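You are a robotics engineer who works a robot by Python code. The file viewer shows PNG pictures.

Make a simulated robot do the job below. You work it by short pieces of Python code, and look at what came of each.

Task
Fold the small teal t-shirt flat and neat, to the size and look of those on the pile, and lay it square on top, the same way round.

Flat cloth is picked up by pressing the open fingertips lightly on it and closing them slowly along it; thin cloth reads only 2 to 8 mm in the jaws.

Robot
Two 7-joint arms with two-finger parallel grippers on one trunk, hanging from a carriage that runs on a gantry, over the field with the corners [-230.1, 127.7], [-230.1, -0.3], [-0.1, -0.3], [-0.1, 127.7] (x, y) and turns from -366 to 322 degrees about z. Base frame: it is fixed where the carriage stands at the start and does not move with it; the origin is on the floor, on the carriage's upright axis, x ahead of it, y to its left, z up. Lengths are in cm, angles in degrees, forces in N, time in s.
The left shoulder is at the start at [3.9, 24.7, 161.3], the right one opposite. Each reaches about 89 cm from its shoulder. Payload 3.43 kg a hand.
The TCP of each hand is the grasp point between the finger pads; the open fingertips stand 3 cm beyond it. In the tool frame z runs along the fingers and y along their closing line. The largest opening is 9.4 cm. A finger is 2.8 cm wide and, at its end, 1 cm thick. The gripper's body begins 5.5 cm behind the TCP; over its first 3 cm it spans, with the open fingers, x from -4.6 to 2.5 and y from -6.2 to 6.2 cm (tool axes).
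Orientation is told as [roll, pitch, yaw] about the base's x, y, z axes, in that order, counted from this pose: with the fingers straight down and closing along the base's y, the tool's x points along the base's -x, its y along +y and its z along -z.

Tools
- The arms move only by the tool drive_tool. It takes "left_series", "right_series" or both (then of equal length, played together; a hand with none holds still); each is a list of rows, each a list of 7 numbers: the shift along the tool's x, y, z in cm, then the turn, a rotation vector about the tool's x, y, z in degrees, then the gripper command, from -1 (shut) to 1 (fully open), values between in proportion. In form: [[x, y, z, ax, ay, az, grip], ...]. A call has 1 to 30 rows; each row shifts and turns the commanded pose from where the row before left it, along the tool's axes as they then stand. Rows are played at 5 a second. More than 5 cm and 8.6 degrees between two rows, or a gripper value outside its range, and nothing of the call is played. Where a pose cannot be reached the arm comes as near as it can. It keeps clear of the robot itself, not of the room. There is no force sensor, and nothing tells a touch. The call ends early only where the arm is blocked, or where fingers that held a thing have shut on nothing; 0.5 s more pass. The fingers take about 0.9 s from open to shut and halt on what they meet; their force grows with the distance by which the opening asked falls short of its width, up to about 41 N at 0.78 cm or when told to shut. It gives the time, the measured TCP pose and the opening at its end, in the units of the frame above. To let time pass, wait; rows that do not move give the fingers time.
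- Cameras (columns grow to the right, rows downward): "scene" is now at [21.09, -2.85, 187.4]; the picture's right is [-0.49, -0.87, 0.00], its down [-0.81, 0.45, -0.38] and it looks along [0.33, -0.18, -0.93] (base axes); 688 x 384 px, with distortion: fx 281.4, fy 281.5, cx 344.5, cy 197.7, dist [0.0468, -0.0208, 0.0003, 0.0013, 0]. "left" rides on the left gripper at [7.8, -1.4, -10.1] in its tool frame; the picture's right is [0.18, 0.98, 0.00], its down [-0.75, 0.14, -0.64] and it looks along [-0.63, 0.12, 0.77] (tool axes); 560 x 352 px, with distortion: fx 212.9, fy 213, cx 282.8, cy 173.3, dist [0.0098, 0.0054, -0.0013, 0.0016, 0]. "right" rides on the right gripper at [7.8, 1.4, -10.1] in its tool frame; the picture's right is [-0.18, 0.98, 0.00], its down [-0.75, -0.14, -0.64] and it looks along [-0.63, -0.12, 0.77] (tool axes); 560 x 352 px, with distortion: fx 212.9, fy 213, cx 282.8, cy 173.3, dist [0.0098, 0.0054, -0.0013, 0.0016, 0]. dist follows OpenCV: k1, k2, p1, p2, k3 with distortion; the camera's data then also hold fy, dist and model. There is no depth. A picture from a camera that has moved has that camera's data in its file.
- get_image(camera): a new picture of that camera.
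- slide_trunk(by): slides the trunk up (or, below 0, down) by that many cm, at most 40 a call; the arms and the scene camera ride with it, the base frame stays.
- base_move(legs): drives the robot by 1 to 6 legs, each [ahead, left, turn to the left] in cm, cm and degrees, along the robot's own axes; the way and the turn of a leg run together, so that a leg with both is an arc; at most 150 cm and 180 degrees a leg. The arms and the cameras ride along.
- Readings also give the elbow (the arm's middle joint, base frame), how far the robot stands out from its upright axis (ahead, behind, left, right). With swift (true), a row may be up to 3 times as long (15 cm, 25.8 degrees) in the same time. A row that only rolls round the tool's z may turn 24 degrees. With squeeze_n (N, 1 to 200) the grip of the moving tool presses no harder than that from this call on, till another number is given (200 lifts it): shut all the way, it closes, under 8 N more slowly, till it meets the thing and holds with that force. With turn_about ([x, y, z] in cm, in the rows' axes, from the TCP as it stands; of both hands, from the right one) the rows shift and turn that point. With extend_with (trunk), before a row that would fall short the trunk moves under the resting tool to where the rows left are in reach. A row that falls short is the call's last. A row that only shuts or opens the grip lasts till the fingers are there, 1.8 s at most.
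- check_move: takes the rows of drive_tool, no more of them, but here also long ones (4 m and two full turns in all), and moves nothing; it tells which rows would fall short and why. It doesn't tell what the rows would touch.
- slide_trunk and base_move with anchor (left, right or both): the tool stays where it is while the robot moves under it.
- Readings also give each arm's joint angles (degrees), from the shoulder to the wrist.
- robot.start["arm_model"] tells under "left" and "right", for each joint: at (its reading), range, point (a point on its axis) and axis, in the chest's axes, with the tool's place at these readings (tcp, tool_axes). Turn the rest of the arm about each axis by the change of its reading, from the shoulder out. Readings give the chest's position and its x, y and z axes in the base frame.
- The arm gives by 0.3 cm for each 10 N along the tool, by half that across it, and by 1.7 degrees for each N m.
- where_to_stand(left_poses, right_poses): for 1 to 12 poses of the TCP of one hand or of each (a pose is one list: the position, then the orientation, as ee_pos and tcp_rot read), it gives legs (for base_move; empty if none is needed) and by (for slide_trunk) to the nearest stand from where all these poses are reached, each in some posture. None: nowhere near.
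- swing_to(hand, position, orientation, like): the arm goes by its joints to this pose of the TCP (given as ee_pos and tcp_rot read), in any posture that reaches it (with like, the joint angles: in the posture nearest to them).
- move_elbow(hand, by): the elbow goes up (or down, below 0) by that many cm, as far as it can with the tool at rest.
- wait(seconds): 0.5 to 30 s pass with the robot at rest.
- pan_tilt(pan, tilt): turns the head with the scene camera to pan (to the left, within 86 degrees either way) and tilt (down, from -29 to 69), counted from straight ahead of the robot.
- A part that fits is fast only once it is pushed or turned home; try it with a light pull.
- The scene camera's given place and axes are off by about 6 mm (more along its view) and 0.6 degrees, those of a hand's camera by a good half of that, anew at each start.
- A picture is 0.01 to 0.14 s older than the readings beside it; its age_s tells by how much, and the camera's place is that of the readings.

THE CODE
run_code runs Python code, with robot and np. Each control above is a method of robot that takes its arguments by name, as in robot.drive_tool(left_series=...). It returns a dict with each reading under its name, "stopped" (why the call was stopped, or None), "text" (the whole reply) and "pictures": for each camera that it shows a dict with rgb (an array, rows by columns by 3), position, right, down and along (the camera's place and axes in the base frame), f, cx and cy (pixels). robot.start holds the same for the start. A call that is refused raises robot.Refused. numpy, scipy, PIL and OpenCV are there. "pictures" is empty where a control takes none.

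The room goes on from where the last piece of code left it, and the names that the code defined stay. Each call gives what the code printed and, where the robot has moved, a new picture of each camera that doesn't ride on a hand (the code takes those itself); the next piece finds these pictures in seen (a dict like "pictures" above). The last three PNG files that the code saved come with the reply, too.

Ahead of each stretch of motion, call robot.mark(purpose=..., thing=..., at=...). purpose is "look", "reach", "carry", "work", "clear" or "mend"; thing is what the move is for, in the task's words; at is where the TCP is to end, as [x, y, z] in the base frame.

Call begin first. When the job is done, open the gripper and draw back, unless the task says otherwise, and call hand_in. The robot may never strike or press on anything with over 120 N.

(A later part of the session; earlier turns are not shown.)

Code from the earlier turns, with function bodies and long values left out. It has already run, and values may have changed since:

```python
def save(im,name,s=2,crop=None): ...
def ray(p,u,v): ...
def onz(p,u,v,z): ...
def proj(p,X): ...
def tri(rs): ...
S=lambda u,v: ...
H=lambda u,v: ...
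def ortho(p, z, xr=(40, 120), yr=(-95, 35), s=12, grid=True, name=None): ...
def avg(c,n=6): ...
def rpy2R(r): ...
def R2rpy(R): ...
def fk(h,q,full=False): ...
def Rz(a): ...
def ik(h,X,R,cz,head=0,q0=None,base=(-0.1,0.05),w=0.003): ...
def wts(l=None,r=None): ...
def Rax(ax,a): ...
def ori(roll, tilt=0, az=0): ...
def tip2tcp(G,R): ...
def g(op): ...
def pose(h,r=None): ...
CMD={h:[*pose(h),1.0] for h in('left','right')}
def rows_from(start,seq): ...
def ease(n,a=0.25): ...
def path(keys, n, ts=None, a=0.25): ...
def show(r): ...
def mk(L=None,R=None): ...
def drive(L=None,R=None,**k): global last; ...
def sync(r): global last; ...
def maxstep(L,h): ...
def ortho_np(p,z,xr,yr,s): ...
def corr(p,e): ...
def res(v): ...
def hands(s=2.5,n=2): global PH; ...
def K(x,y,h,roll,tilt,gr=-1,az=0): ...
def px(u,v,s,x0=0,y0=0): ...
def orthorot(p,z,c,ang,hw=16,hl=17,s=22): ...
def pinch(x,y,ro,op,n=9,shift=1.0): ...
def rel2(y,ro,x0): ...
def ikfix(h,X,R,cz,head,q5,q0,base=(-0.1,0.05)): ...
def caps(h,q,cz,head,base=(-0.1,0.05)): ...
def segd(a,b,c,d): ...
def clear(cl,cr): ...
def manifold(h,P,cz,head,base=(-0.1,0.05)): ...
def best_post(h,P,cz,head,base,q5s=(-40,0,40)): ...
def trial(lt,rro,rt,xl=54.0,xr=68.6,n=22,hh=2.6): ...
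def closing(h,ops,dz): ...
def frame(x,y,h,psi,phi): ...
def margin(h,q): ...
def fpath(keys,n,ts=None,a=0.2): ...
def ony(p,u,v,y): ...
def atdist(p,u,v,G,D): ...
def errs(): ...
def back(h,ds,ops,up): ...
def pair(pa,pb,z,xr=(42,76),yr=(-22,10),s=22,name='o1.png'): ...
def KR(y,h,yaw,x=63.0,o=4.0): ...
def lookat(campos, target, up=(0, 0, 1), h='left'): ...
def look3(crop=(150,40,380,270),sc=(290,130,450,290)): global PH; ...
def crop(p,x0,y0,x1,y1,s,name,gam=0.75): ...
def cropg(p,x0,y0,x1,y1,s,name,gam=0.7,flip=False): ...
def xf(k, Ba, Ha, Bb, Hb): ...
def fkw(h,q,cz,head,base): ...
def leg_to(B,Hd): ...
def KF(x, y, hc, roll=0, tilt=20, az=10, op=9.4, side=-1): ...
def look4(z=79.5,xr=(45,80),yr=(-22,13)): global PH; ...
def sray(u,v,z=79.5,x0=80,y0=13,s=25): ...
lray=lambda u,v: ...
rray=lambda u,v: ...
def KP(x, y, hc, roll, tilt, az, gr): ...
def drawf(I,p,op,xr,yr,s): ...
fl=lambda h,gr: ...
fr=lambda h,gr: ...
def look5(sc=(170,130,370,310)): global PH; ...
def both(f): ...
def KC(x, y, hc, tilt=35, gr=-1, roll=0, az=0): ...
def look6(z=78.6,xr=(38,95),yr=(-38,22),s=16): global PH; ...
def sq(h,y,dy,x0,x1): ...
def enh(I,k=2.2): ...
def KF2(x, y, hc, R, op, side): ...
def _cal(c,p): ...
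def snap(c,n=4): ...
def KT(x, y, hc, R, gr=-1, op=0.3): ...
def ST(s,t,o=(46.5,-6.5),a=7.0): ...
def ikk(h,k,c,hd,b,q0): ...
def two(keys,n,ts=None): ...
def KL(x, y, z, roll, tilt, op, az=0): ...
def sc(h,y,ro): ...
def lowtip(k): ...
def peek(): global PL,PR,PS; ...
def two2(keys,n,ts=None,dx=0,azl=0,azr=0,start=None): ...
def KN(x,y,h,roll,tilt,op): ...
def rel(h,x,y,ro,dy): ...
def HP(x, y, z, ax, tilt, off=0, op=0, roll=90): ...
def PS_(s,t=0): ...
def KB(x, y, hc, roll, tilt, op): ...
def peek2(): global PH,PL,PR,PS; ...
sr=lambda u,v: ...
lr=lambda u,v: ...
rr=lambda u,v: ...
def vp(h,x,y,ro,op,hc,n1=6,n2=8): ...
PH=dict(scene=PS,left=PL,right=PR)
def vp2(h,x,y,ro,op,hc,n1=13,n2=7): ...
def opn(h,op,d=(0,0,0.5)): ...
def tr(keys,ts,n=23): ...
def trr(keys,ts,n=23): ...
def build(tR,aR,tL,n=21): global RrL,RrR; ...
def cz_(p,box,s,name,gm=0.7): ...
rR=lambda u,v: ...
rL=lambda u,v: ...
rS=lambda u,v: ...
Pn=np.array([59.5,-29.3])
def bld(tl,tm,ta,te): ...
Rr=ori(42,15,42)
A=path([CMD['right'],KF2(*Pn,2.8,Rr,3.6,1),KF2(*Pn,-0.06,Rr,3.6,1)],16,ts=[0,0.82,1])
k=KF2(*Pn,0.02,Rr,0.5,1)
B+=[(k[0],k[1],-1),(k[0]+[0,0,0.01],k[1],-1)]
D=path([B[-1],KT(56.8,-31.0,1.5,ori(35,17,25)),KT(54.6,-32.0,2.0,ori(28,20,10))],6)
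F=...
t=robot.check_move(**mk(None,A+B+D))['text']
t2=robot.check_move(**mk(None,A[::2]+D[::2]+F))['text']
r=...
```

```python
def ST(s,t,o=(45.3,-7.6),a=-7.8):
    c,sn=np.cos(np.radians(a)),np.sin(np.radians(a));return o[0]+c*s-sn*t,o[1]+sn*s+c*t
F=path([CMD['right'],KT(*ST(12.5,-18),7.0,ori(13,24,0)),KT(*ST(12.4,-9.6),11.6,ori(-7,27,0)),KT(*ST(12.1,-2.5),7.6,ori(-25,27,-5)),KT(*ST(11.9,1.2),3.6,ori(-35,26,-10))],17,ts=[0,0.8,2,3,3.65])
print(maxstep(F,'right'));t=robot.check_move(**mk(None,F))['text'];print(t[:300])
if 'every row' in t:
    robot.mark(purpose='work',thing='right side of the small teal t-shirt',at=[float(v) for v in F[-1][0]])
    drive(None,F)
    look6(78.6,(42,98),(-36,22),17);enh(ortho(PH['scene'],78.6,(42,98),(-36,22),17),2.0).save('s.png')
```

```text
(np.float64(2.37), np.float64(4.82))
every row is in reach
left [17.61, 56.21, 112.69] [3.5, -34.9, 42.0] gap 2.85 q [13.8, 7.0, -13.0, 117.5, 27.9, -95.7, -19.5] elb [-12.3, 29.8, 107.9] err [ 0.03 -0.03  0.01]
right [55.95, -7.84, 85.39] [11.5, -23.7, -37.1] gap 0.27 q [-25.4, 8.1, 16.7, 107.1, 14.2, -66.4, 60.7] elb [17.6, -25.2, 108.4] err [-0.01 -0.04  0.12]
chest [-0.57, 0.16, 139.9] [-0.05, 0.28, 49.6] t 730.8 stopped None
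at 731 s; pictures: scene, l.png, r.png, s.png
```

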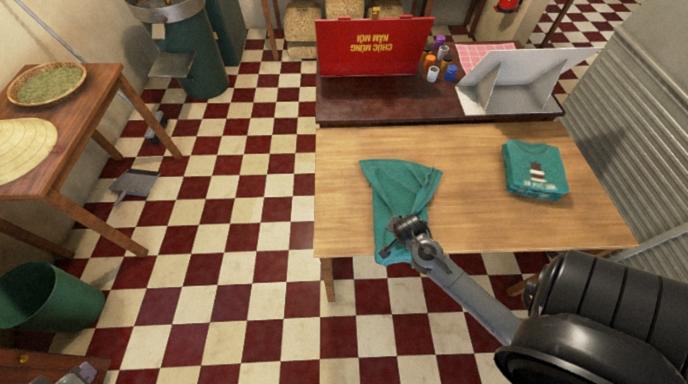

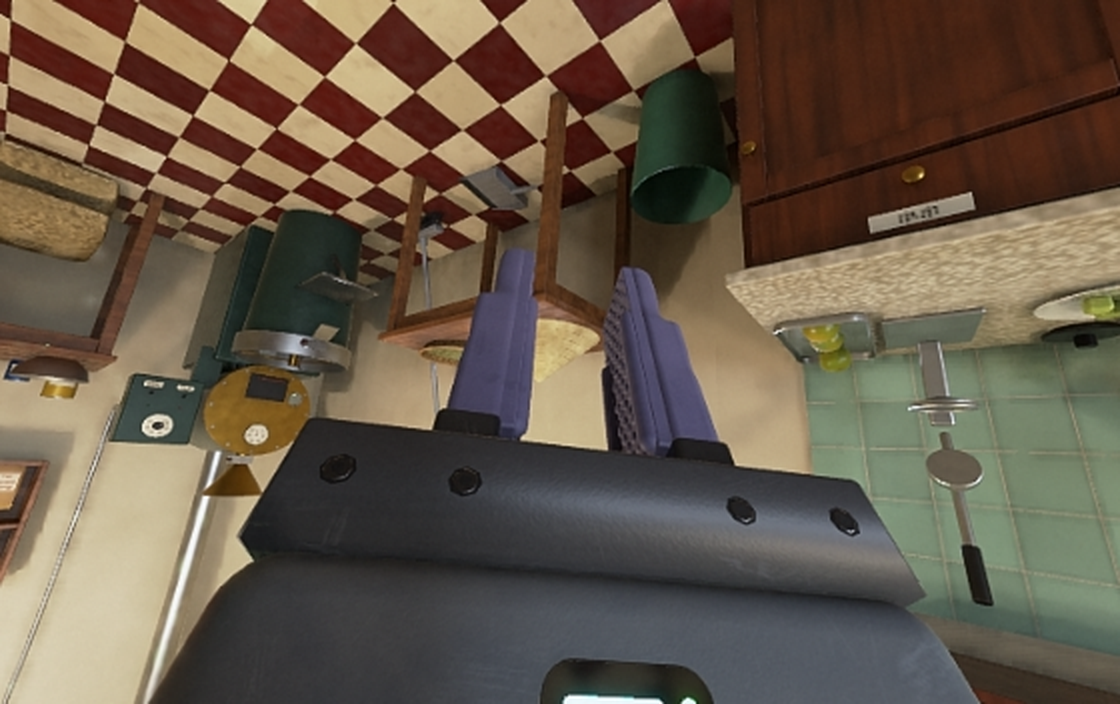

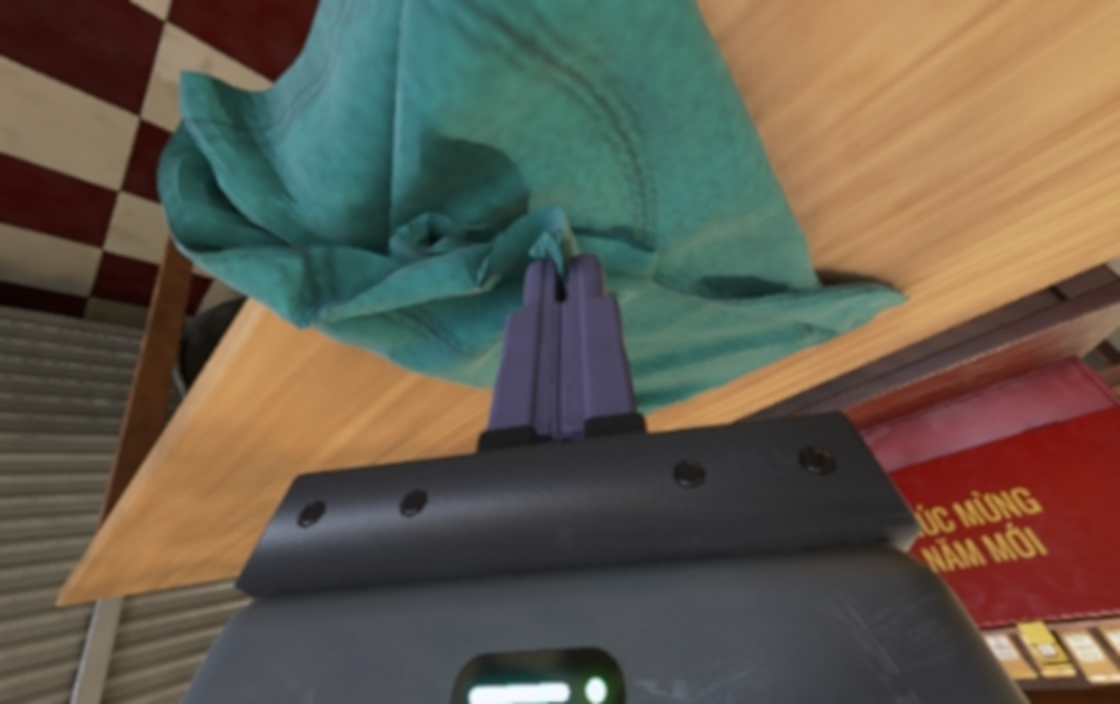

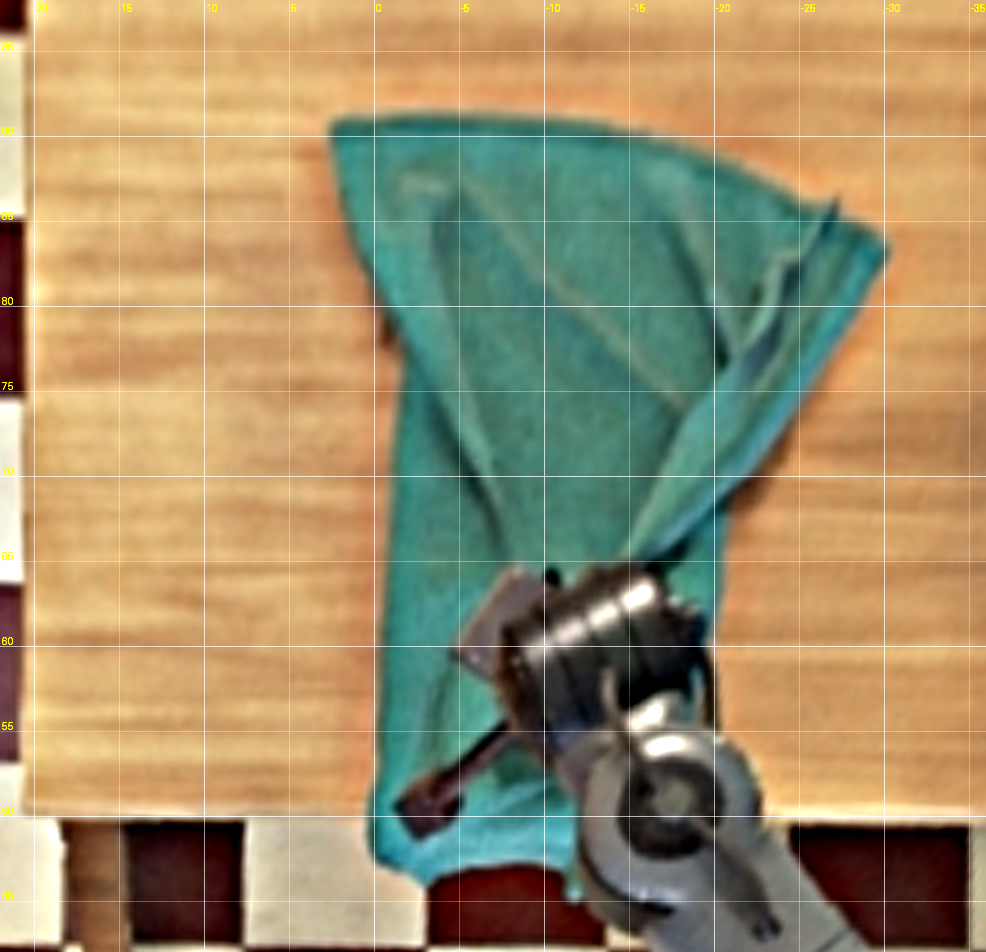

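```python
p=PH['right']
for nm,(u,v) in dict(neck=(185,75),loop=(160,190),loop2=(195,265),sag=(303,325),f1=(330,335),f2=(400,365),f3=(490,387),edge=(245,300),lfold=(700,5),lfold2=(810,270)).items():
    print(nm,[onz(p,u/2,v/2,z)[:2].round(1).tolist() for z in (77,78,79,80,81)])
cz_(snap('right',6),(60,0,360,220),4,'r.png')
```

```text
neck [[46.6, -11.4], [46.6, -10.7], [46.6, -10.0], [46.6, -9.3], [46.5, -8.6]]
loop [[46.9, -15.9], [46.9, -14.9], [46.8, -13.9], [46.8, -12.9], [46.7, -11.9]]
loop2 [[48.5, -19.3], [48.3, -18.1], [48.2, -16.8], [48.0, -15.6], [47.9, -14.4]]
sag [[53.3, -21.8], [52.8, -20.4], [52.4, -19.0], [51.9, -17.6], [51.4, -16.2]]
f1 [[54.8, -22.2], [54.2, -20.8], [53.6, -19.3], [53.0, -17.9], [52.5, -16.5]]
f2 [[59.8, -23.9], [58.9, -22.4], [58.0, -20.8], [57.0, -19.3], [56.1, -17.7]]
f3 [[68.1, -24.8], [66.6, -23.2], [65.1, -21.6], [63.6, -20.0], [62.1, -18.4]]
edge [[50.6, -20.8], [50.3, -19.5], [50.0, -18.2], [49.7, -16.8], [49.4, -15.5]]
lfold [[57.0, -0.1], [56.3, -0.1], [55.5, -0.2], [54.8, -0.3], [54.1, -0.4]]
lfold2 [[79.6, -1.8], [77.3, -1.8], [75.0, -1.8], [72.7, -1.7], [70.4, -1.7]]
at 731 s; pictures: r.png
```

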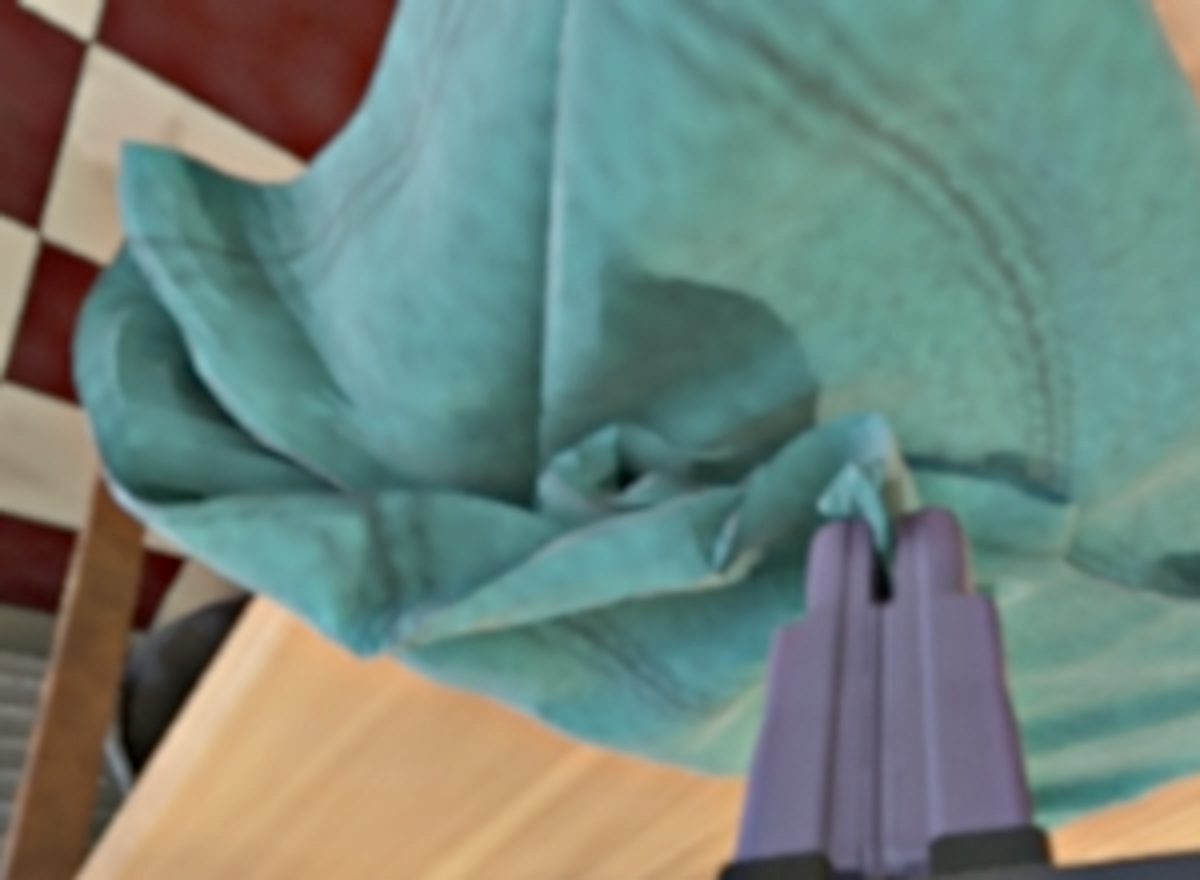

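```python
Rb=ori(-38,26,-10)
A=path([CMD['right'],KT(*ST(12.3,3.0),2.6,Rb),KT(*ST(12.4,3.5),1.2,Rb)],5)
x_,y_=ST(12.4,3.5)
B=[KT(x_,y_+0.3*i,1.2+0.15*i,Rb,g(o)) for i,o in enumerate((1.3,2.2,2.8,2.8),1)]
D=path([B[-1],KT(x_-0.3,y_+1.6,6.0,ori(-38,27,-10),g(2.8)),KT(66,-17,11,ori(-35,32,-18),g(3.2)),KT(74,-26,10,ori(-33,36,-25),g(3.6))],13,ts=[0,0.25,0.7,1])
print(maxstep(A+B+D,'right'));t=robot.check_move(**mk(None,A+B+D))['text'];print(t[:300])
if 'every row' in t:
    robot.mark(purpose='work',thing='right side of the small teal t-shirt',at=[float(v) for v in A[-1][0]])
    drive(None,A+B)
    robot.mark(purpose='reach',thing='right hem corner of the small teal t-shirt',at=[82,-27,81.5])
    drive(None,D)
    r=robot.slide_trunk(by=-18,anchor='right');sync(r);show(r)
    look6(78.6,(42,98),(-36,22),17);enh(ortho(PH['right'],78.8,(68,94),(-36,-10),32),1.8).save('l.png');enh(ortho(PH['scene'],78.6,(42,98),(-36,22),17),2.0).save('s.png')
```

```text
(np.float64(4.2), np.float64(2.05))
every row is in reach
left [17.61, 56.23, 112.7] [3.5, -34.9, 42.0] gap 2.85 q [13.8, 7.0, -13.0, 117.5, 27.9, -95.7, -19.5] elb [-12.3, 29.8, 107.9] err [ 0.03 -0.01  0.02]
right [56.74, -4.42, 83.56] [12.7, -22.9, -40.4] gap 2.77 q [-20.4, 9.6, 10.9, 101.2, 20.6, -65.6, 62.2] elb [19.9, -23.4, 107.6] err [-0.03 -0.03  0.09]
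chest [-0.57, 0.17, 139.9] [-0.05, 0.28, 49.6] t 733.1 stopped None
left [17.6, 56.22, 112.69] [3.5, -34.9, 42.0] gap 2.85 q [13.8, 7.0, -13.0, 117.5, 27.9, -95.7, -19.6] elb [-12.3, 29.7, 107.9] err [ 0.02 -0.02  0.01]
right [72.46, -25.31, 91.69] [5.6, -35.4, -34.6] gap 3.46 q [-13.7, 16.7, 44.8, 91.0, -1.2, -62.9, 46.4] elb [26.4, -24.4, 108.5] err [ 0.06 -0.06  0.15]
chest [-0.58, 0.17, 139.9] [-0.05, 0.28, 49.6] t 736.2 stopped None
left [17.57, 56.23, 94.78] [3.5, -34.9, 42.0] gap 2.85 q [13.9, 7.1, -13.0, 117.6, 27.9, -95.9, -19.4] elb [-12.3, 29.8, 89.9] err [0. 0. 0.]
right [72.45, -25.25, 91.74] [5.6, -35.4, -34.6] gap 3.46 q [-3.3, 17.3, 56.4, 111.0, -6.2, -89.8, 35.3] elb [30.3, -20.9, 90.3] err [0. 0. 0.]
chest [-0.59, 0.17, 121.88] [-0.05, 0.28, 49.6] t 739.4 stopped None
at 739 s; pictures: scene, r.png, l.png, s.png
```

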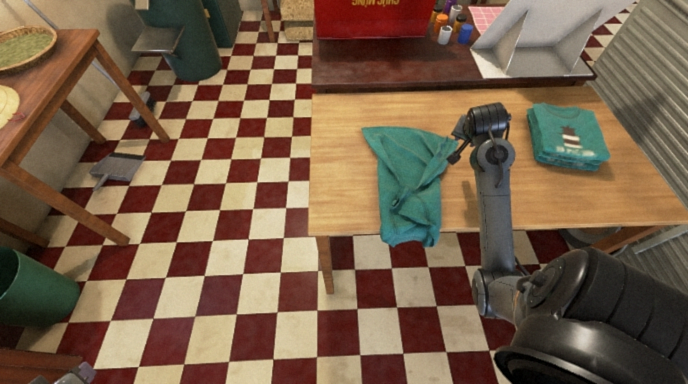

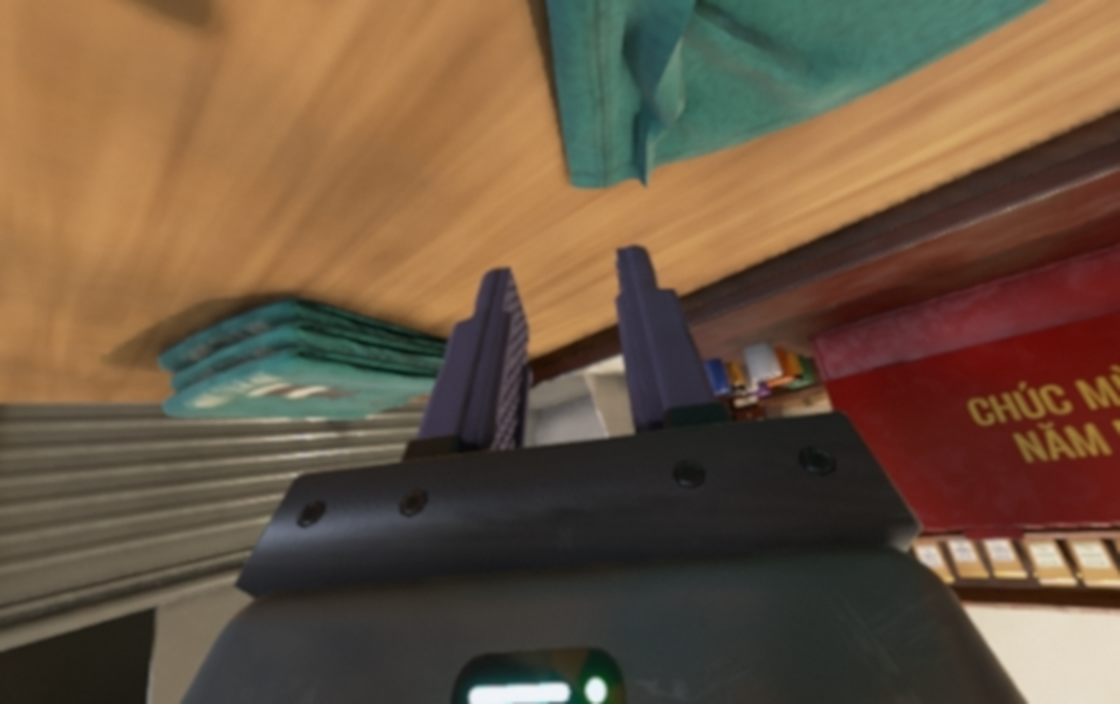

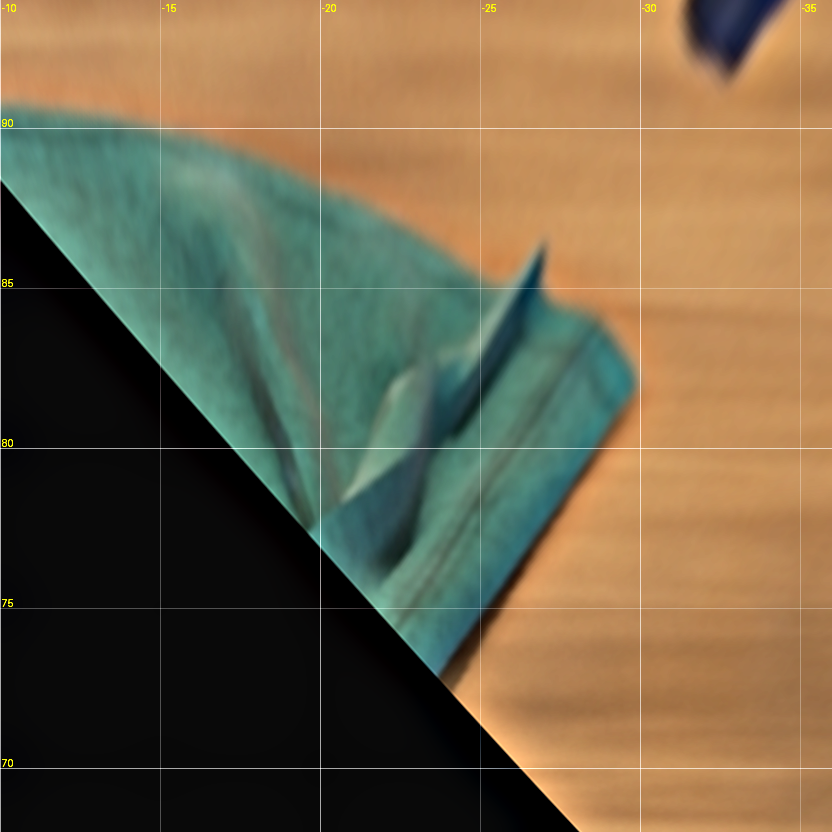

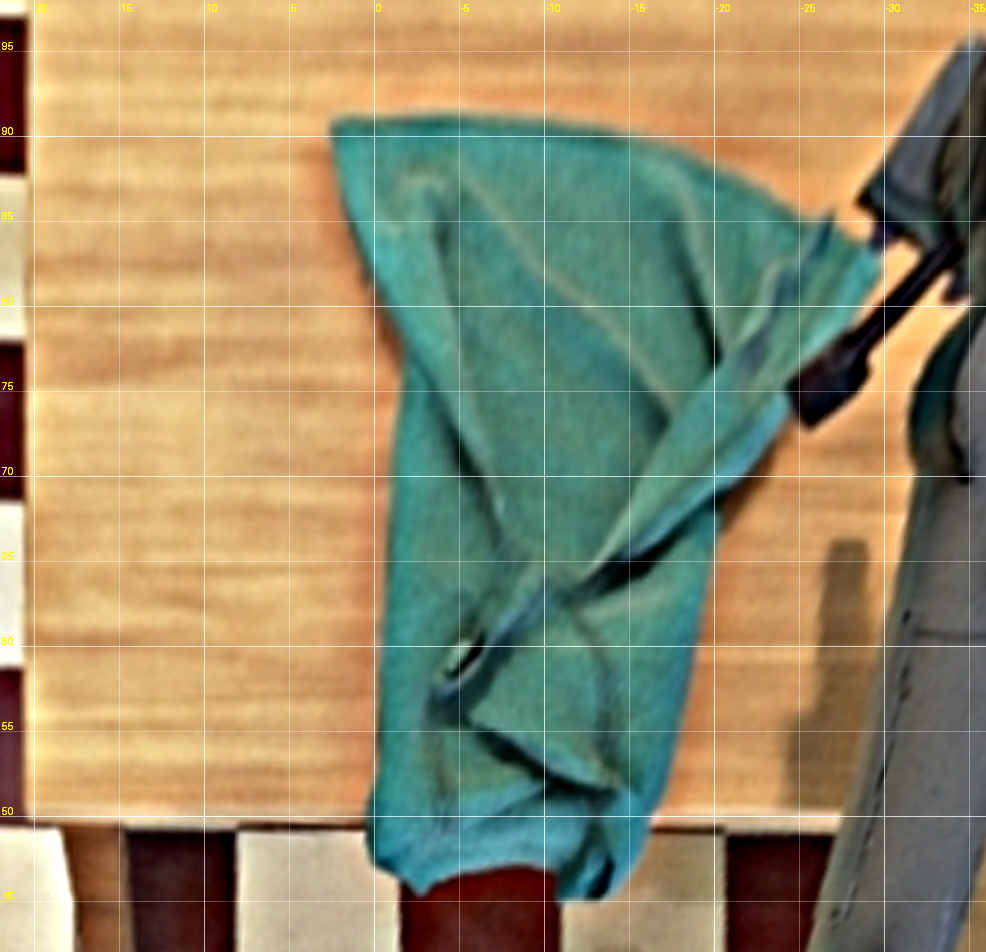

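```python
Rr=ori(-33,5,-33);P=(82.5,-27.35)
A=path([CMD['right'],KT(*P,3.0,Rr,g(2.5),2.5),KT(*P,0.06,Rr,g(2.5),2.5)],12,ts=[0,0.75,1])
B=[(A[-1][0]+np.array([0.003*(i+1),0,0]),Rr,g(o) if o else -1) for i,o in enumerate((2.15,1.8,1.5,1.25,0,0))]
D=path([B[-1],KT(85.0,-27.2,2.4,ori(-25,10,-25)),KT(88.0,-24.5,5.3,ori(-14,17,-14))],8)
print(maxstep(A+B+D,'right'));t=robot.check_move(**mk(None,A+B+D))['text'];print(t[:400])
if 'every row' in t:
    robot.mark(purpose='reach',thing='right hem corner of the small teal t-shirt',at=[float(v) for v in B[-1][0]])
    r=drive(None,A+B)
    if r['right_finger_gap']>0.08:
        robot.mark(purpose='work',thing='right side of the small teal t-shirt',at=[float(v) for v in D[-1][0]])
        drive(None,D)
    look6(78.6,(42,98),(-36,22),17);enh(ortho(PH['scene'],78.6,(42,98),(-36,22),17),2.0).save('s.png')
```

```text
(np.float64(2.2), np.float64(4.23))
every row is in reach
left [17.6, 56.22, 94.72] [3.5, -34.9, 42.0] gap 2.85 q [13.8, 7.0, -13.0, 117.6, 27.9, -95.8, -19.5] elb [-12.3, 29.8, 89.9] err [ 0.03 -0.01 -0.06]
right [82.31, -27.25, 81.39] [-0.3, -5.1, -33.1] gap 0.38 q [21.9, 38.2, 54.3, 53.3, -7.4, -91.9, 27.6] elb [45.5, -19.1, 99.3] err [ 0.01 -0.04  0.02]
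chest [-0.57, 0.17, 121.88] [-0.05, 0.28, 49.6] t 748.5 stopped None
left [17.58, 56.22, 94.72] [3.5, -34.9, 42.0] gap 2.85 q [13.7, 7.0, -12.9, 117.5, 27.9, -95.7, -19.6] elb [-12.3, 29.7, 89.9] err [ 0.01 -0.01 -0.06]
right [87.08, -24.39, 86.72] [0.1, -17.2, -14.0] gap 0.38 q [24.1, 39.5, 51.5, 57.4, -20.2, -85.1, 23.3] elb [46.3, -18.8, 100.3] err [-0.07 -0.1  -0.06]
chest [-0.59, 0.17, 121.96] [-0.05, 0.28, 49.6] t 750.6 stopped None
at 751 s; pictures: scene, l.png, r.png, s.png
```

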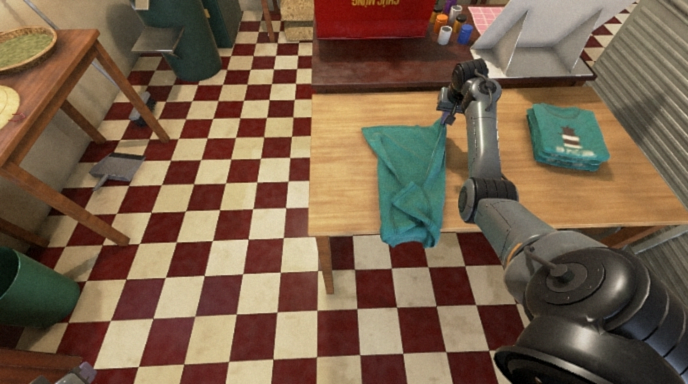

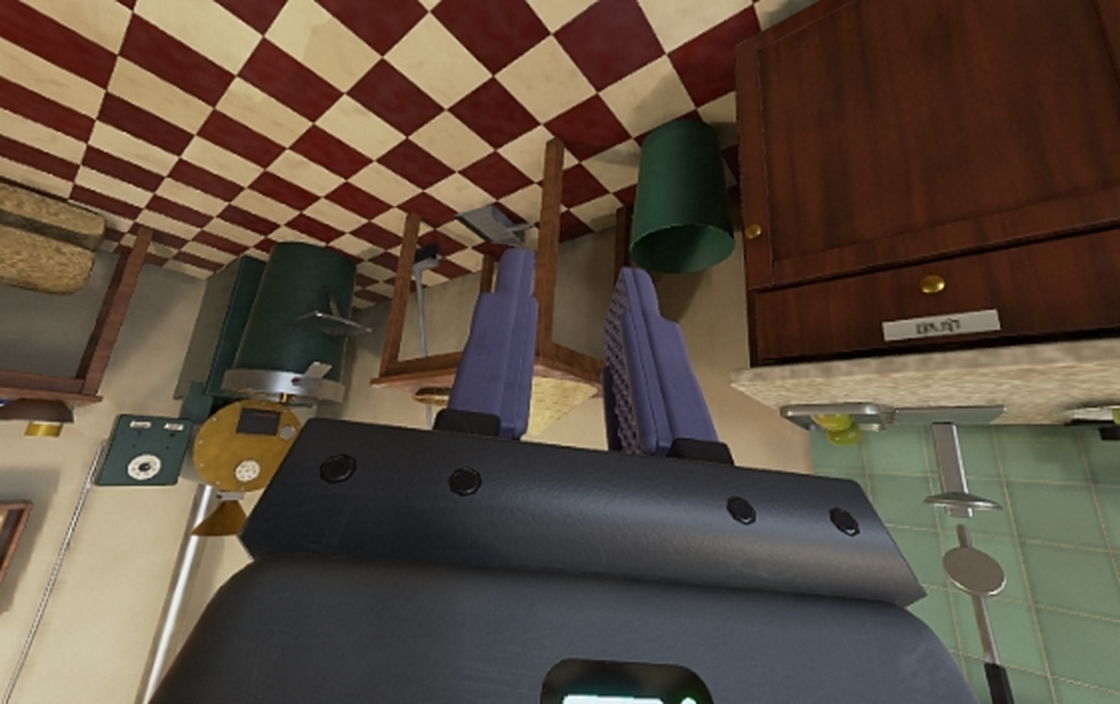

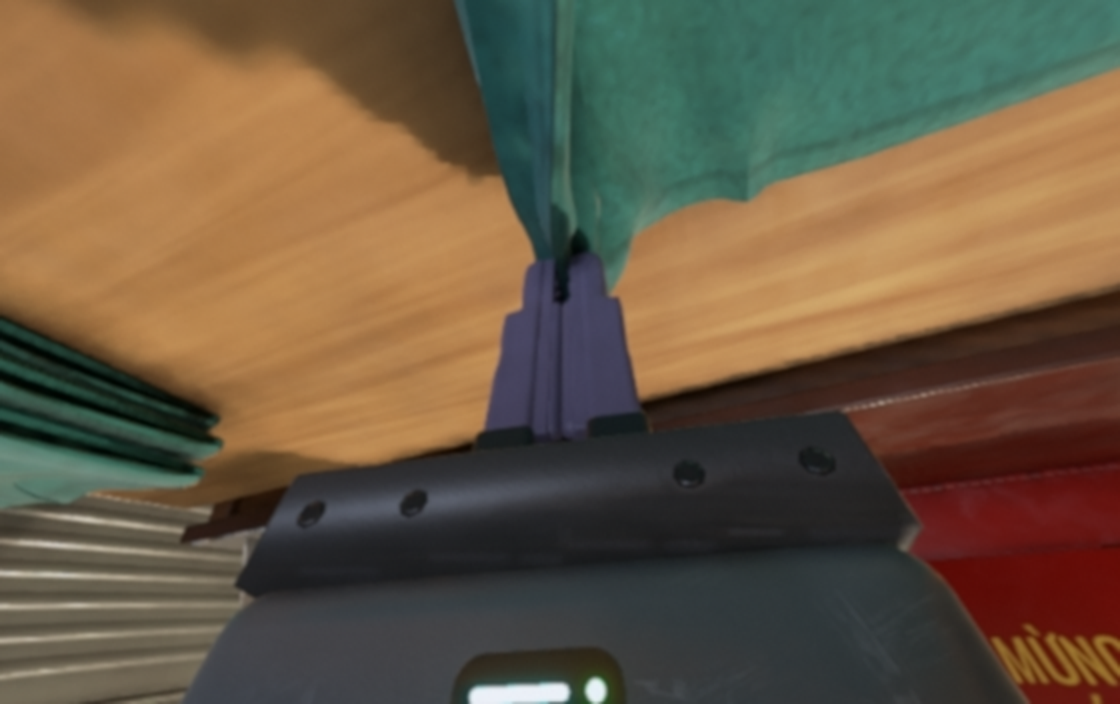

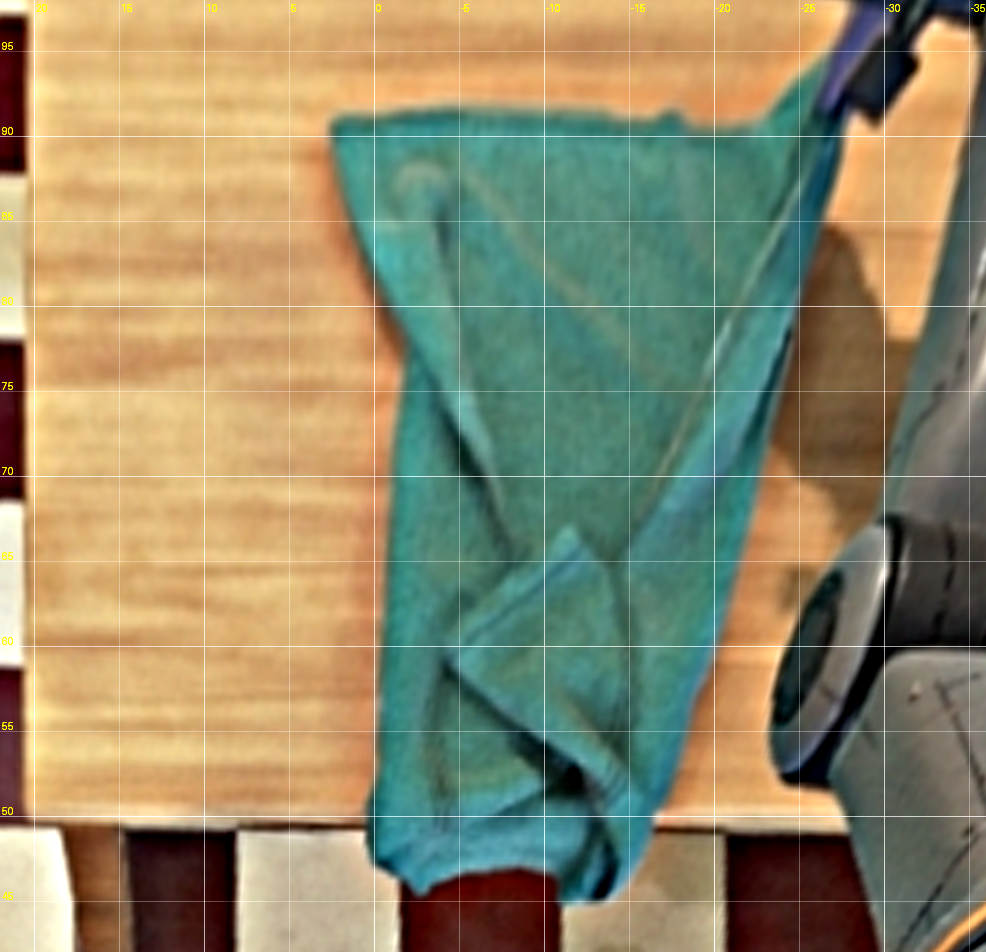

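```python
D=path([CMD['right'],KT(88.8,-20.3,5.2,ori(-8,19,-8)),KT(89.2,-16.3,2.0,ori(-3,20,-5))],8)
print(maxstep(D,'right'));t=robot.check_move(**mk(None,D))['text'];print(t[:400])
if 'every row' in t:
    robot.mark(purpose='work',thing='right side of the small teal t-shirt',at=[float(v) for v in D[-1][0]])
    drive(None,D)
    look6(78.6,(42,98),(-36,22),17);enh(ortho(PH['right'],78.8,(72,96),(-30,4),28),1.8).save('l.png');enh(ortho(PH['scene'],78.6,(42,98),(-36,22),17),2.0).save('s.png')
```

```text
(np.float64(1.6), np.float64(1.95))
every row is in reach
left [17.6, 56.22, 94.73] [3.5, -34.9, 42.0] gap 2.85 q [13.7, 7.0, -12.9, 117.5, 27.9, -95.7, -19.6] elb [-12.3, 29.7, 89.9] err [ 0.03 -0.01 -0.05]
right [88.21, -16.29, 83.46] [-0.6, -20.2, -3.2] gap 0.38 q [25.6, 35.7, 43.2, 56.0, -20.7, -77.6, 21.5] elb [45.9, -16.3, 99.2] err [ 0.03 -0.08 -0.05]
chest [-0.57, 0.17, 121.96] [-0.05, 0.28, 49.6] t 752.7 stopped None
at 753 s; pictures: scene, r.png, l.png, s.png
```

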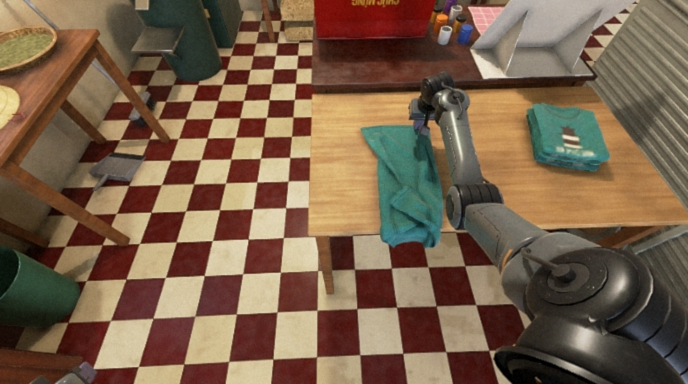

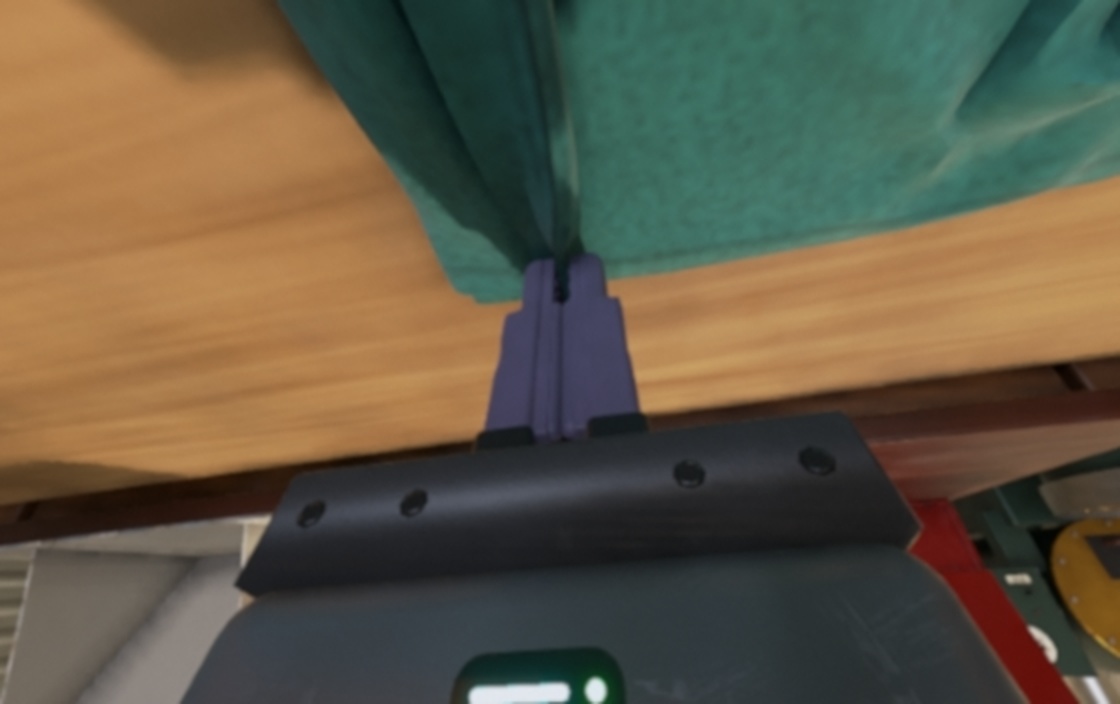

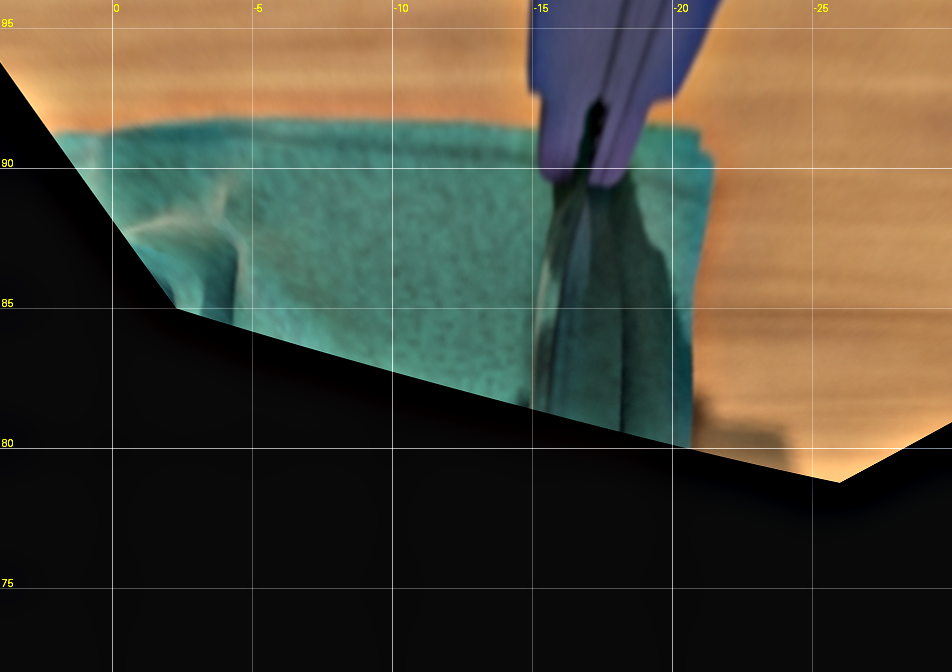

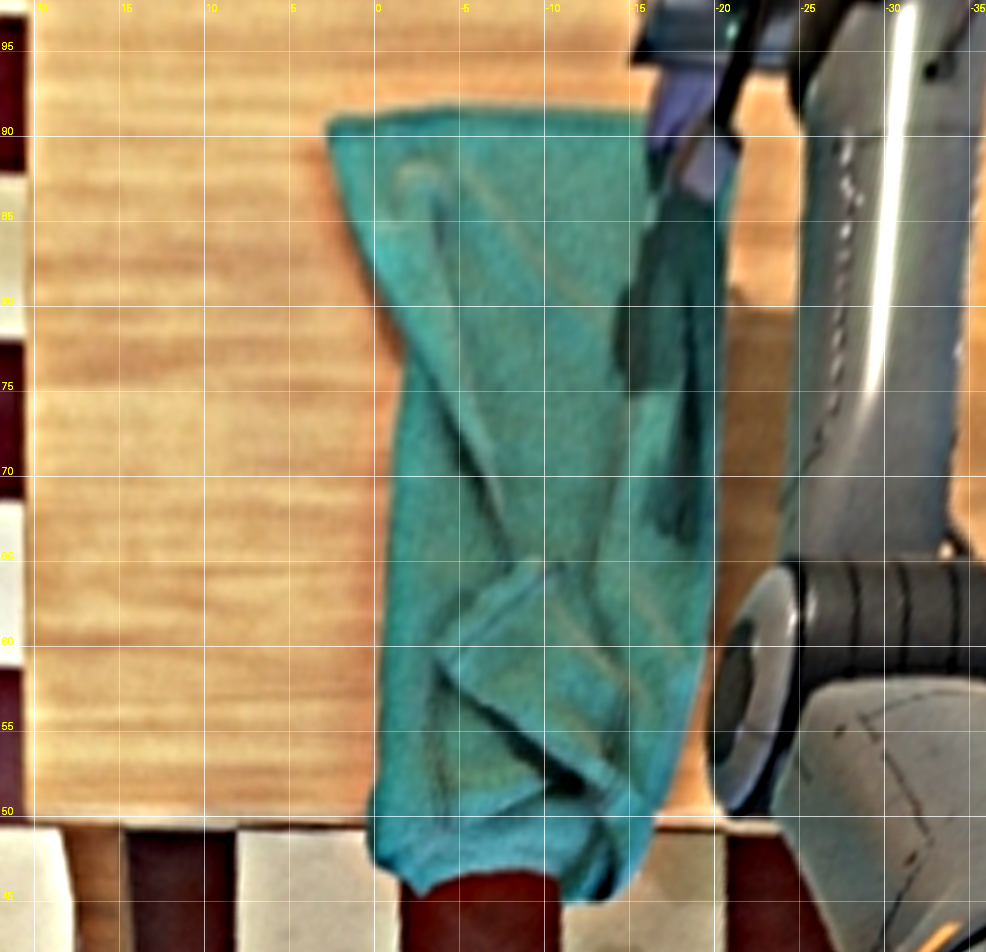

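```python
Rb=ori(-5,20,-5)
A=path([CMD['right'],KT(89.3,-18.2,2.7,Rb),KT(89.3,-18.1,0.7,Rb)],6)
B=[KT(89.3,-18.1+0.35*i,0.7+0.12*i,Rb,g(o)) for i,o in enumerate((1.3,2.2,2.8,2.8),1)]
D=path([B[-1],KT(88.5,-15.5,4.8,ori(-3,21,-3),g(2.8)),KT(86,-2,6.5,ori(14,24,12),g(3.5),3.5)],10,ts=[0,0.35,1])
print(maxstep(A+B+D,'right'));t=robot.check_move(**mk(None,A+B+D))['text'];print(t[:400])
if 'every row' in t:
    robot.mark(purpose='work',thing='right side of the small teal t-shirt',at=[float(v) for v in A[-1][0]])
    drive(None,A+B)
    robot.mark(purpose='reach',thing='left hem corner of the small teal t-shirt',at=[88,1,81.5])
    drive(None,D)
    look6(78.6,(42,98),(-36,22),17);enh(ortho(PH['right'],78.8,(74,96),(-26,8),28),1.8).save('l.png');enh(ortho(PH['scene'],78.6,(42,98),(-36,22),17),2.0).save('s.png')
```

```text
(np.float64(3.29), np.float64(3.26))
every row is in reach
left [17.59, 56.23, 94.72] [3.5, -34.9, 42.0] gap 2.85 q [13.7, 7.0, -12.9, 117.5, 27.9, -95.7, -19.6] elb [-12.3, 29.7, 89.9] err [ 0.02  0.   -0.06]
right [88.31, -16.66, 82.59] [-0.1, -20.2, -5.2] gap 2.85 q [25.5, 35.9, 42.9, 54.5, -19.2, -76.2, 22.0] elb [45.9, -16.4, 99.3] err [ 0.03 -0.05 -0.09]
chest [-0.58, 0.17, 121.96] [-0.05, 0.28, 49.6] t 755.2 stopped None
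left [17.61, 56.22, 94.73] [3.5, -34.9, 42.0] gap 2.85 q [13.7, 7.0, -12.9, 117.5, 27.9, -95.7, -19.6] elb [-12.3, 29.7, 89.9] err [ 0.04 -0.01 -0.05]
right [84.88, -2.26, 87.9] [-1.2, -24.1, 14.1] gap 3.53 q [27.9, 24.6, 38.0, 72.7, -26.7, -84.5, 18.8] elb [43.4, -10.6, 96.6] err [ 0.07 -0.01 -0.15]
chest [-0.56, 0.17, 121.96] [-0.05, 0.28, 49.6] t 757.9 stopped None
at 758 s; pictures: scene, r.png, l.png, s.png
```

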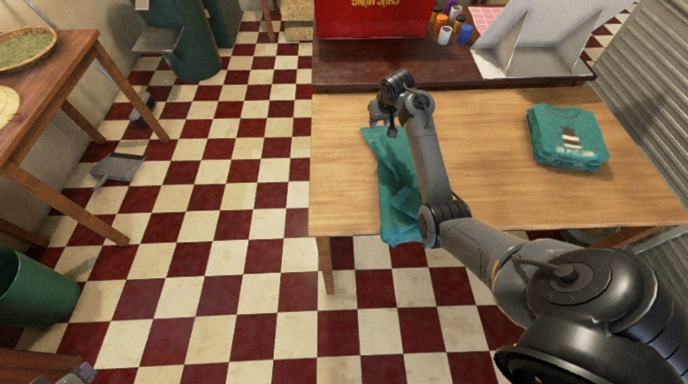

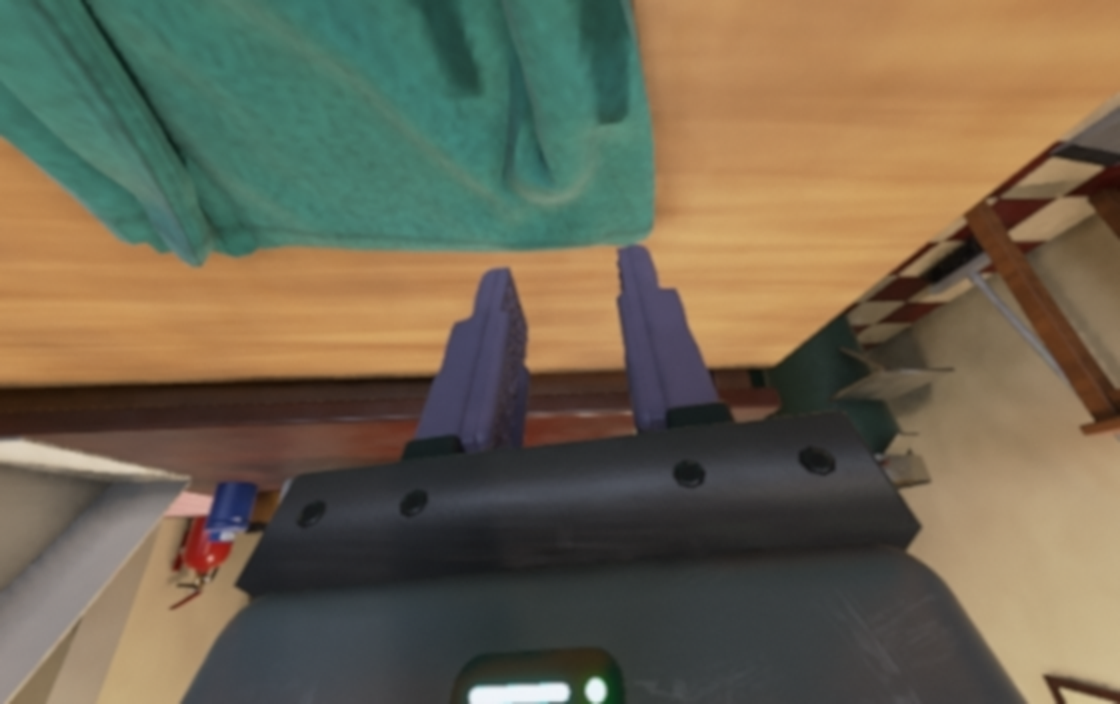

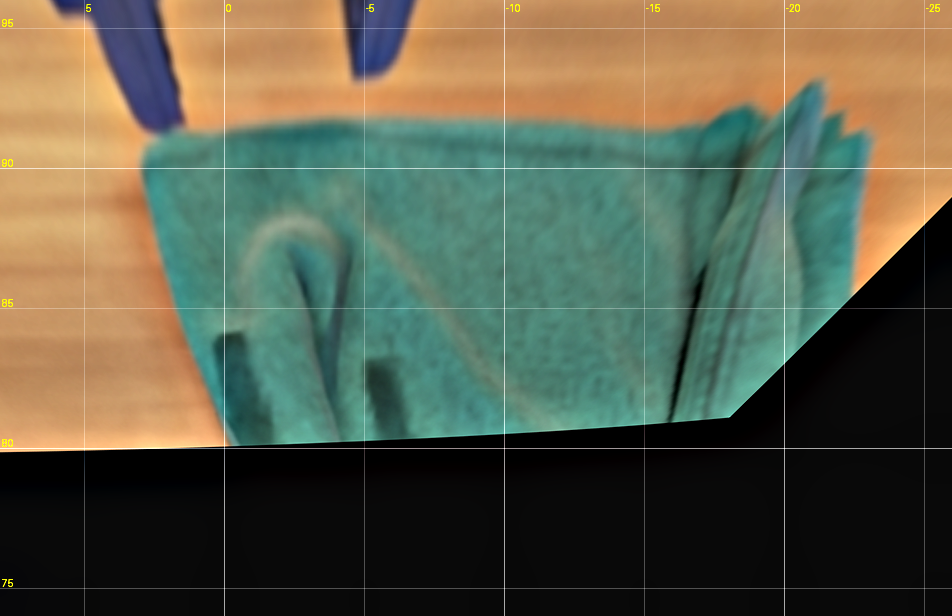

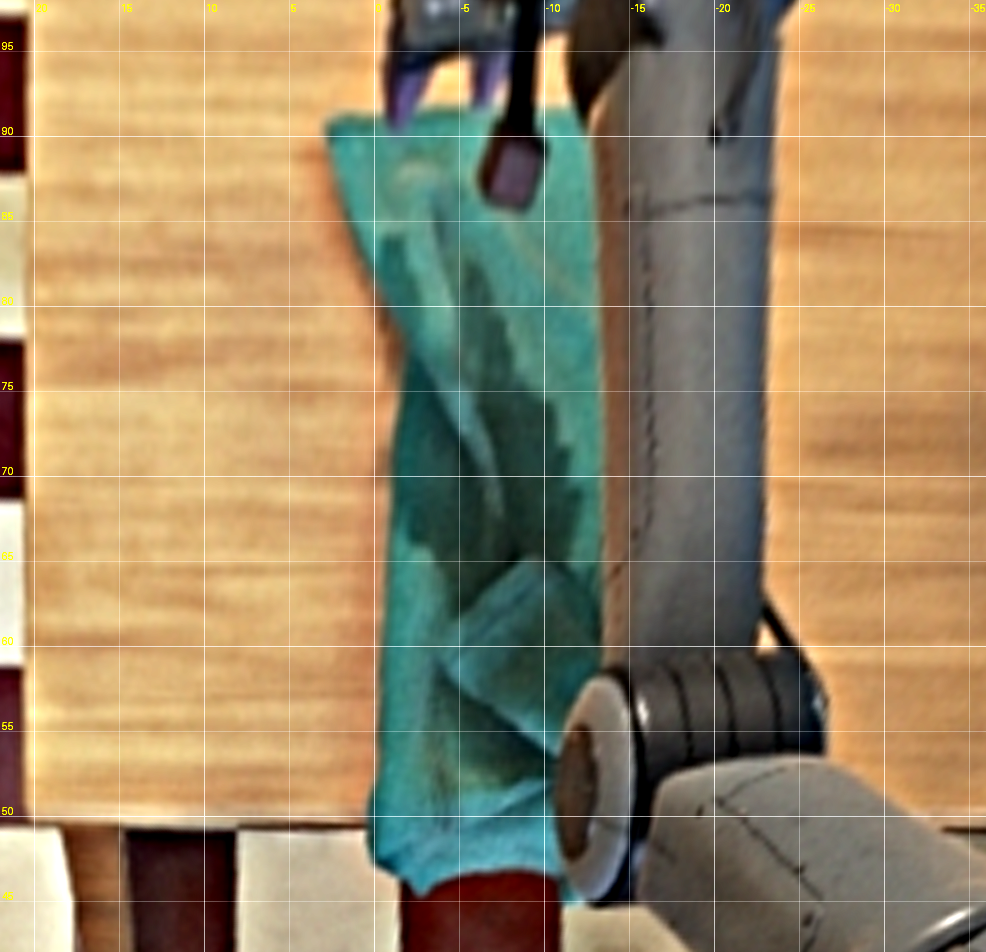

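```python
Pn=np.array([89.35,0.5]);Rr=ori(14,17,14)
A=path([CMD['right'],KF2(*Pn,2.5,Rr,3.5,-1),KF2(*Pn,-0.0,Rr,3.5,-1)],7,ts=[0,0.65,1])
B=[KF2(*Pn,h,Rr,o,-1) for o,h in((3.0,0.0),(2.45,0.0),(1.9,0.0),(1.35,0.02))]
k=KF2(*Pn,0.08,Rr,0.5,-1);B+=[(k[0],k[1],-1),(k[0]+[0,0,0.01],k[1],-1)]
D=path([B[-1],KT(90.2,-0.3,2.3,ori(8,19,8)),KT(90.6,-3.8,4.0,ori(-4,21,0)),KT(90.5,-7.3,1.8,ori(-12,22,-4))],10)
print(maxstep(A+B+D,'right'));t=robot.check_move(**mk(None,A+B+D))['text'];print(t[:400])
if 'every row' in t:
    robot.mark(purpose='reach',thing='left hem corner of the small teal t-shirt',at=[float(v) for v in B[-1][0]])
    r=drive(None,A+B)
    if r['right_finger_gap']>0.08:
        robot.mark(purpose='work',thing='left side of the small teal t-shirt',at=[float(v) for v in D[-1][0]])
        drive(None,D)
    look6(78.6,(42,98),(-36,22),17);enh(ortho(PH['right'],78.8,(74,96),(-26,8),28),1.8).save('l.png');enh(ortho(PH['scene'],78.6,(42,98),(-36,22),17),2.0).save('s.png')
```

```text
(np.float64(2.25), np.float64(4.46))
every row is in reach
left [17.62, 56.24, 94.74] [3.5, -34.9, 42.0] gap 2.85 q [13.7, 7.0, -12.9, 117.5, 27.9, -95.7, -19.6] elb [-12.3, 29.7, 89.9] err [ 0.05  0.01 -0.04]
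right [88.52, 0.5, 81.46] [-0.3, -17.0, 13.7] gap 0.23 q [40.0, 31.6, 25.4, 42.0, -19.3, -73.2, 16.7] elb [48.3, -9.4, 102.2] err [ 0.08 -0.03 -0.11]
chest [-0.55, 0.18, 121.96] [-0.05, 0.28, 49.6] t 760.9 stopped None
left [17.59, 56.22, 94.72] [3.5, -34.9, 42.0] gap 2.85 q [13.7, 7.0, -12.9, 117.5, 27.9, -95.7, -19.6] elb [-12.3, 29.7, 89.9] err [ 0.02 -0.01 -0.06]
right [89.42, -7.28, 83.22] [2.9, -22.0, -12.4] gap 0.23 q [31.7, 32.3, 30.7, 53.4, -8.7, -75.0, 28.9] elb [46.5, -12.3, 99.7] err [ 0.04 -0.06 -0.14]
chest [-0.58, 0.17, 121.96] [-0.05, 0.28, 49.6] t 763.8 stopped None
at 764 s; pictures: scene, r.png, l.png, s.png
```

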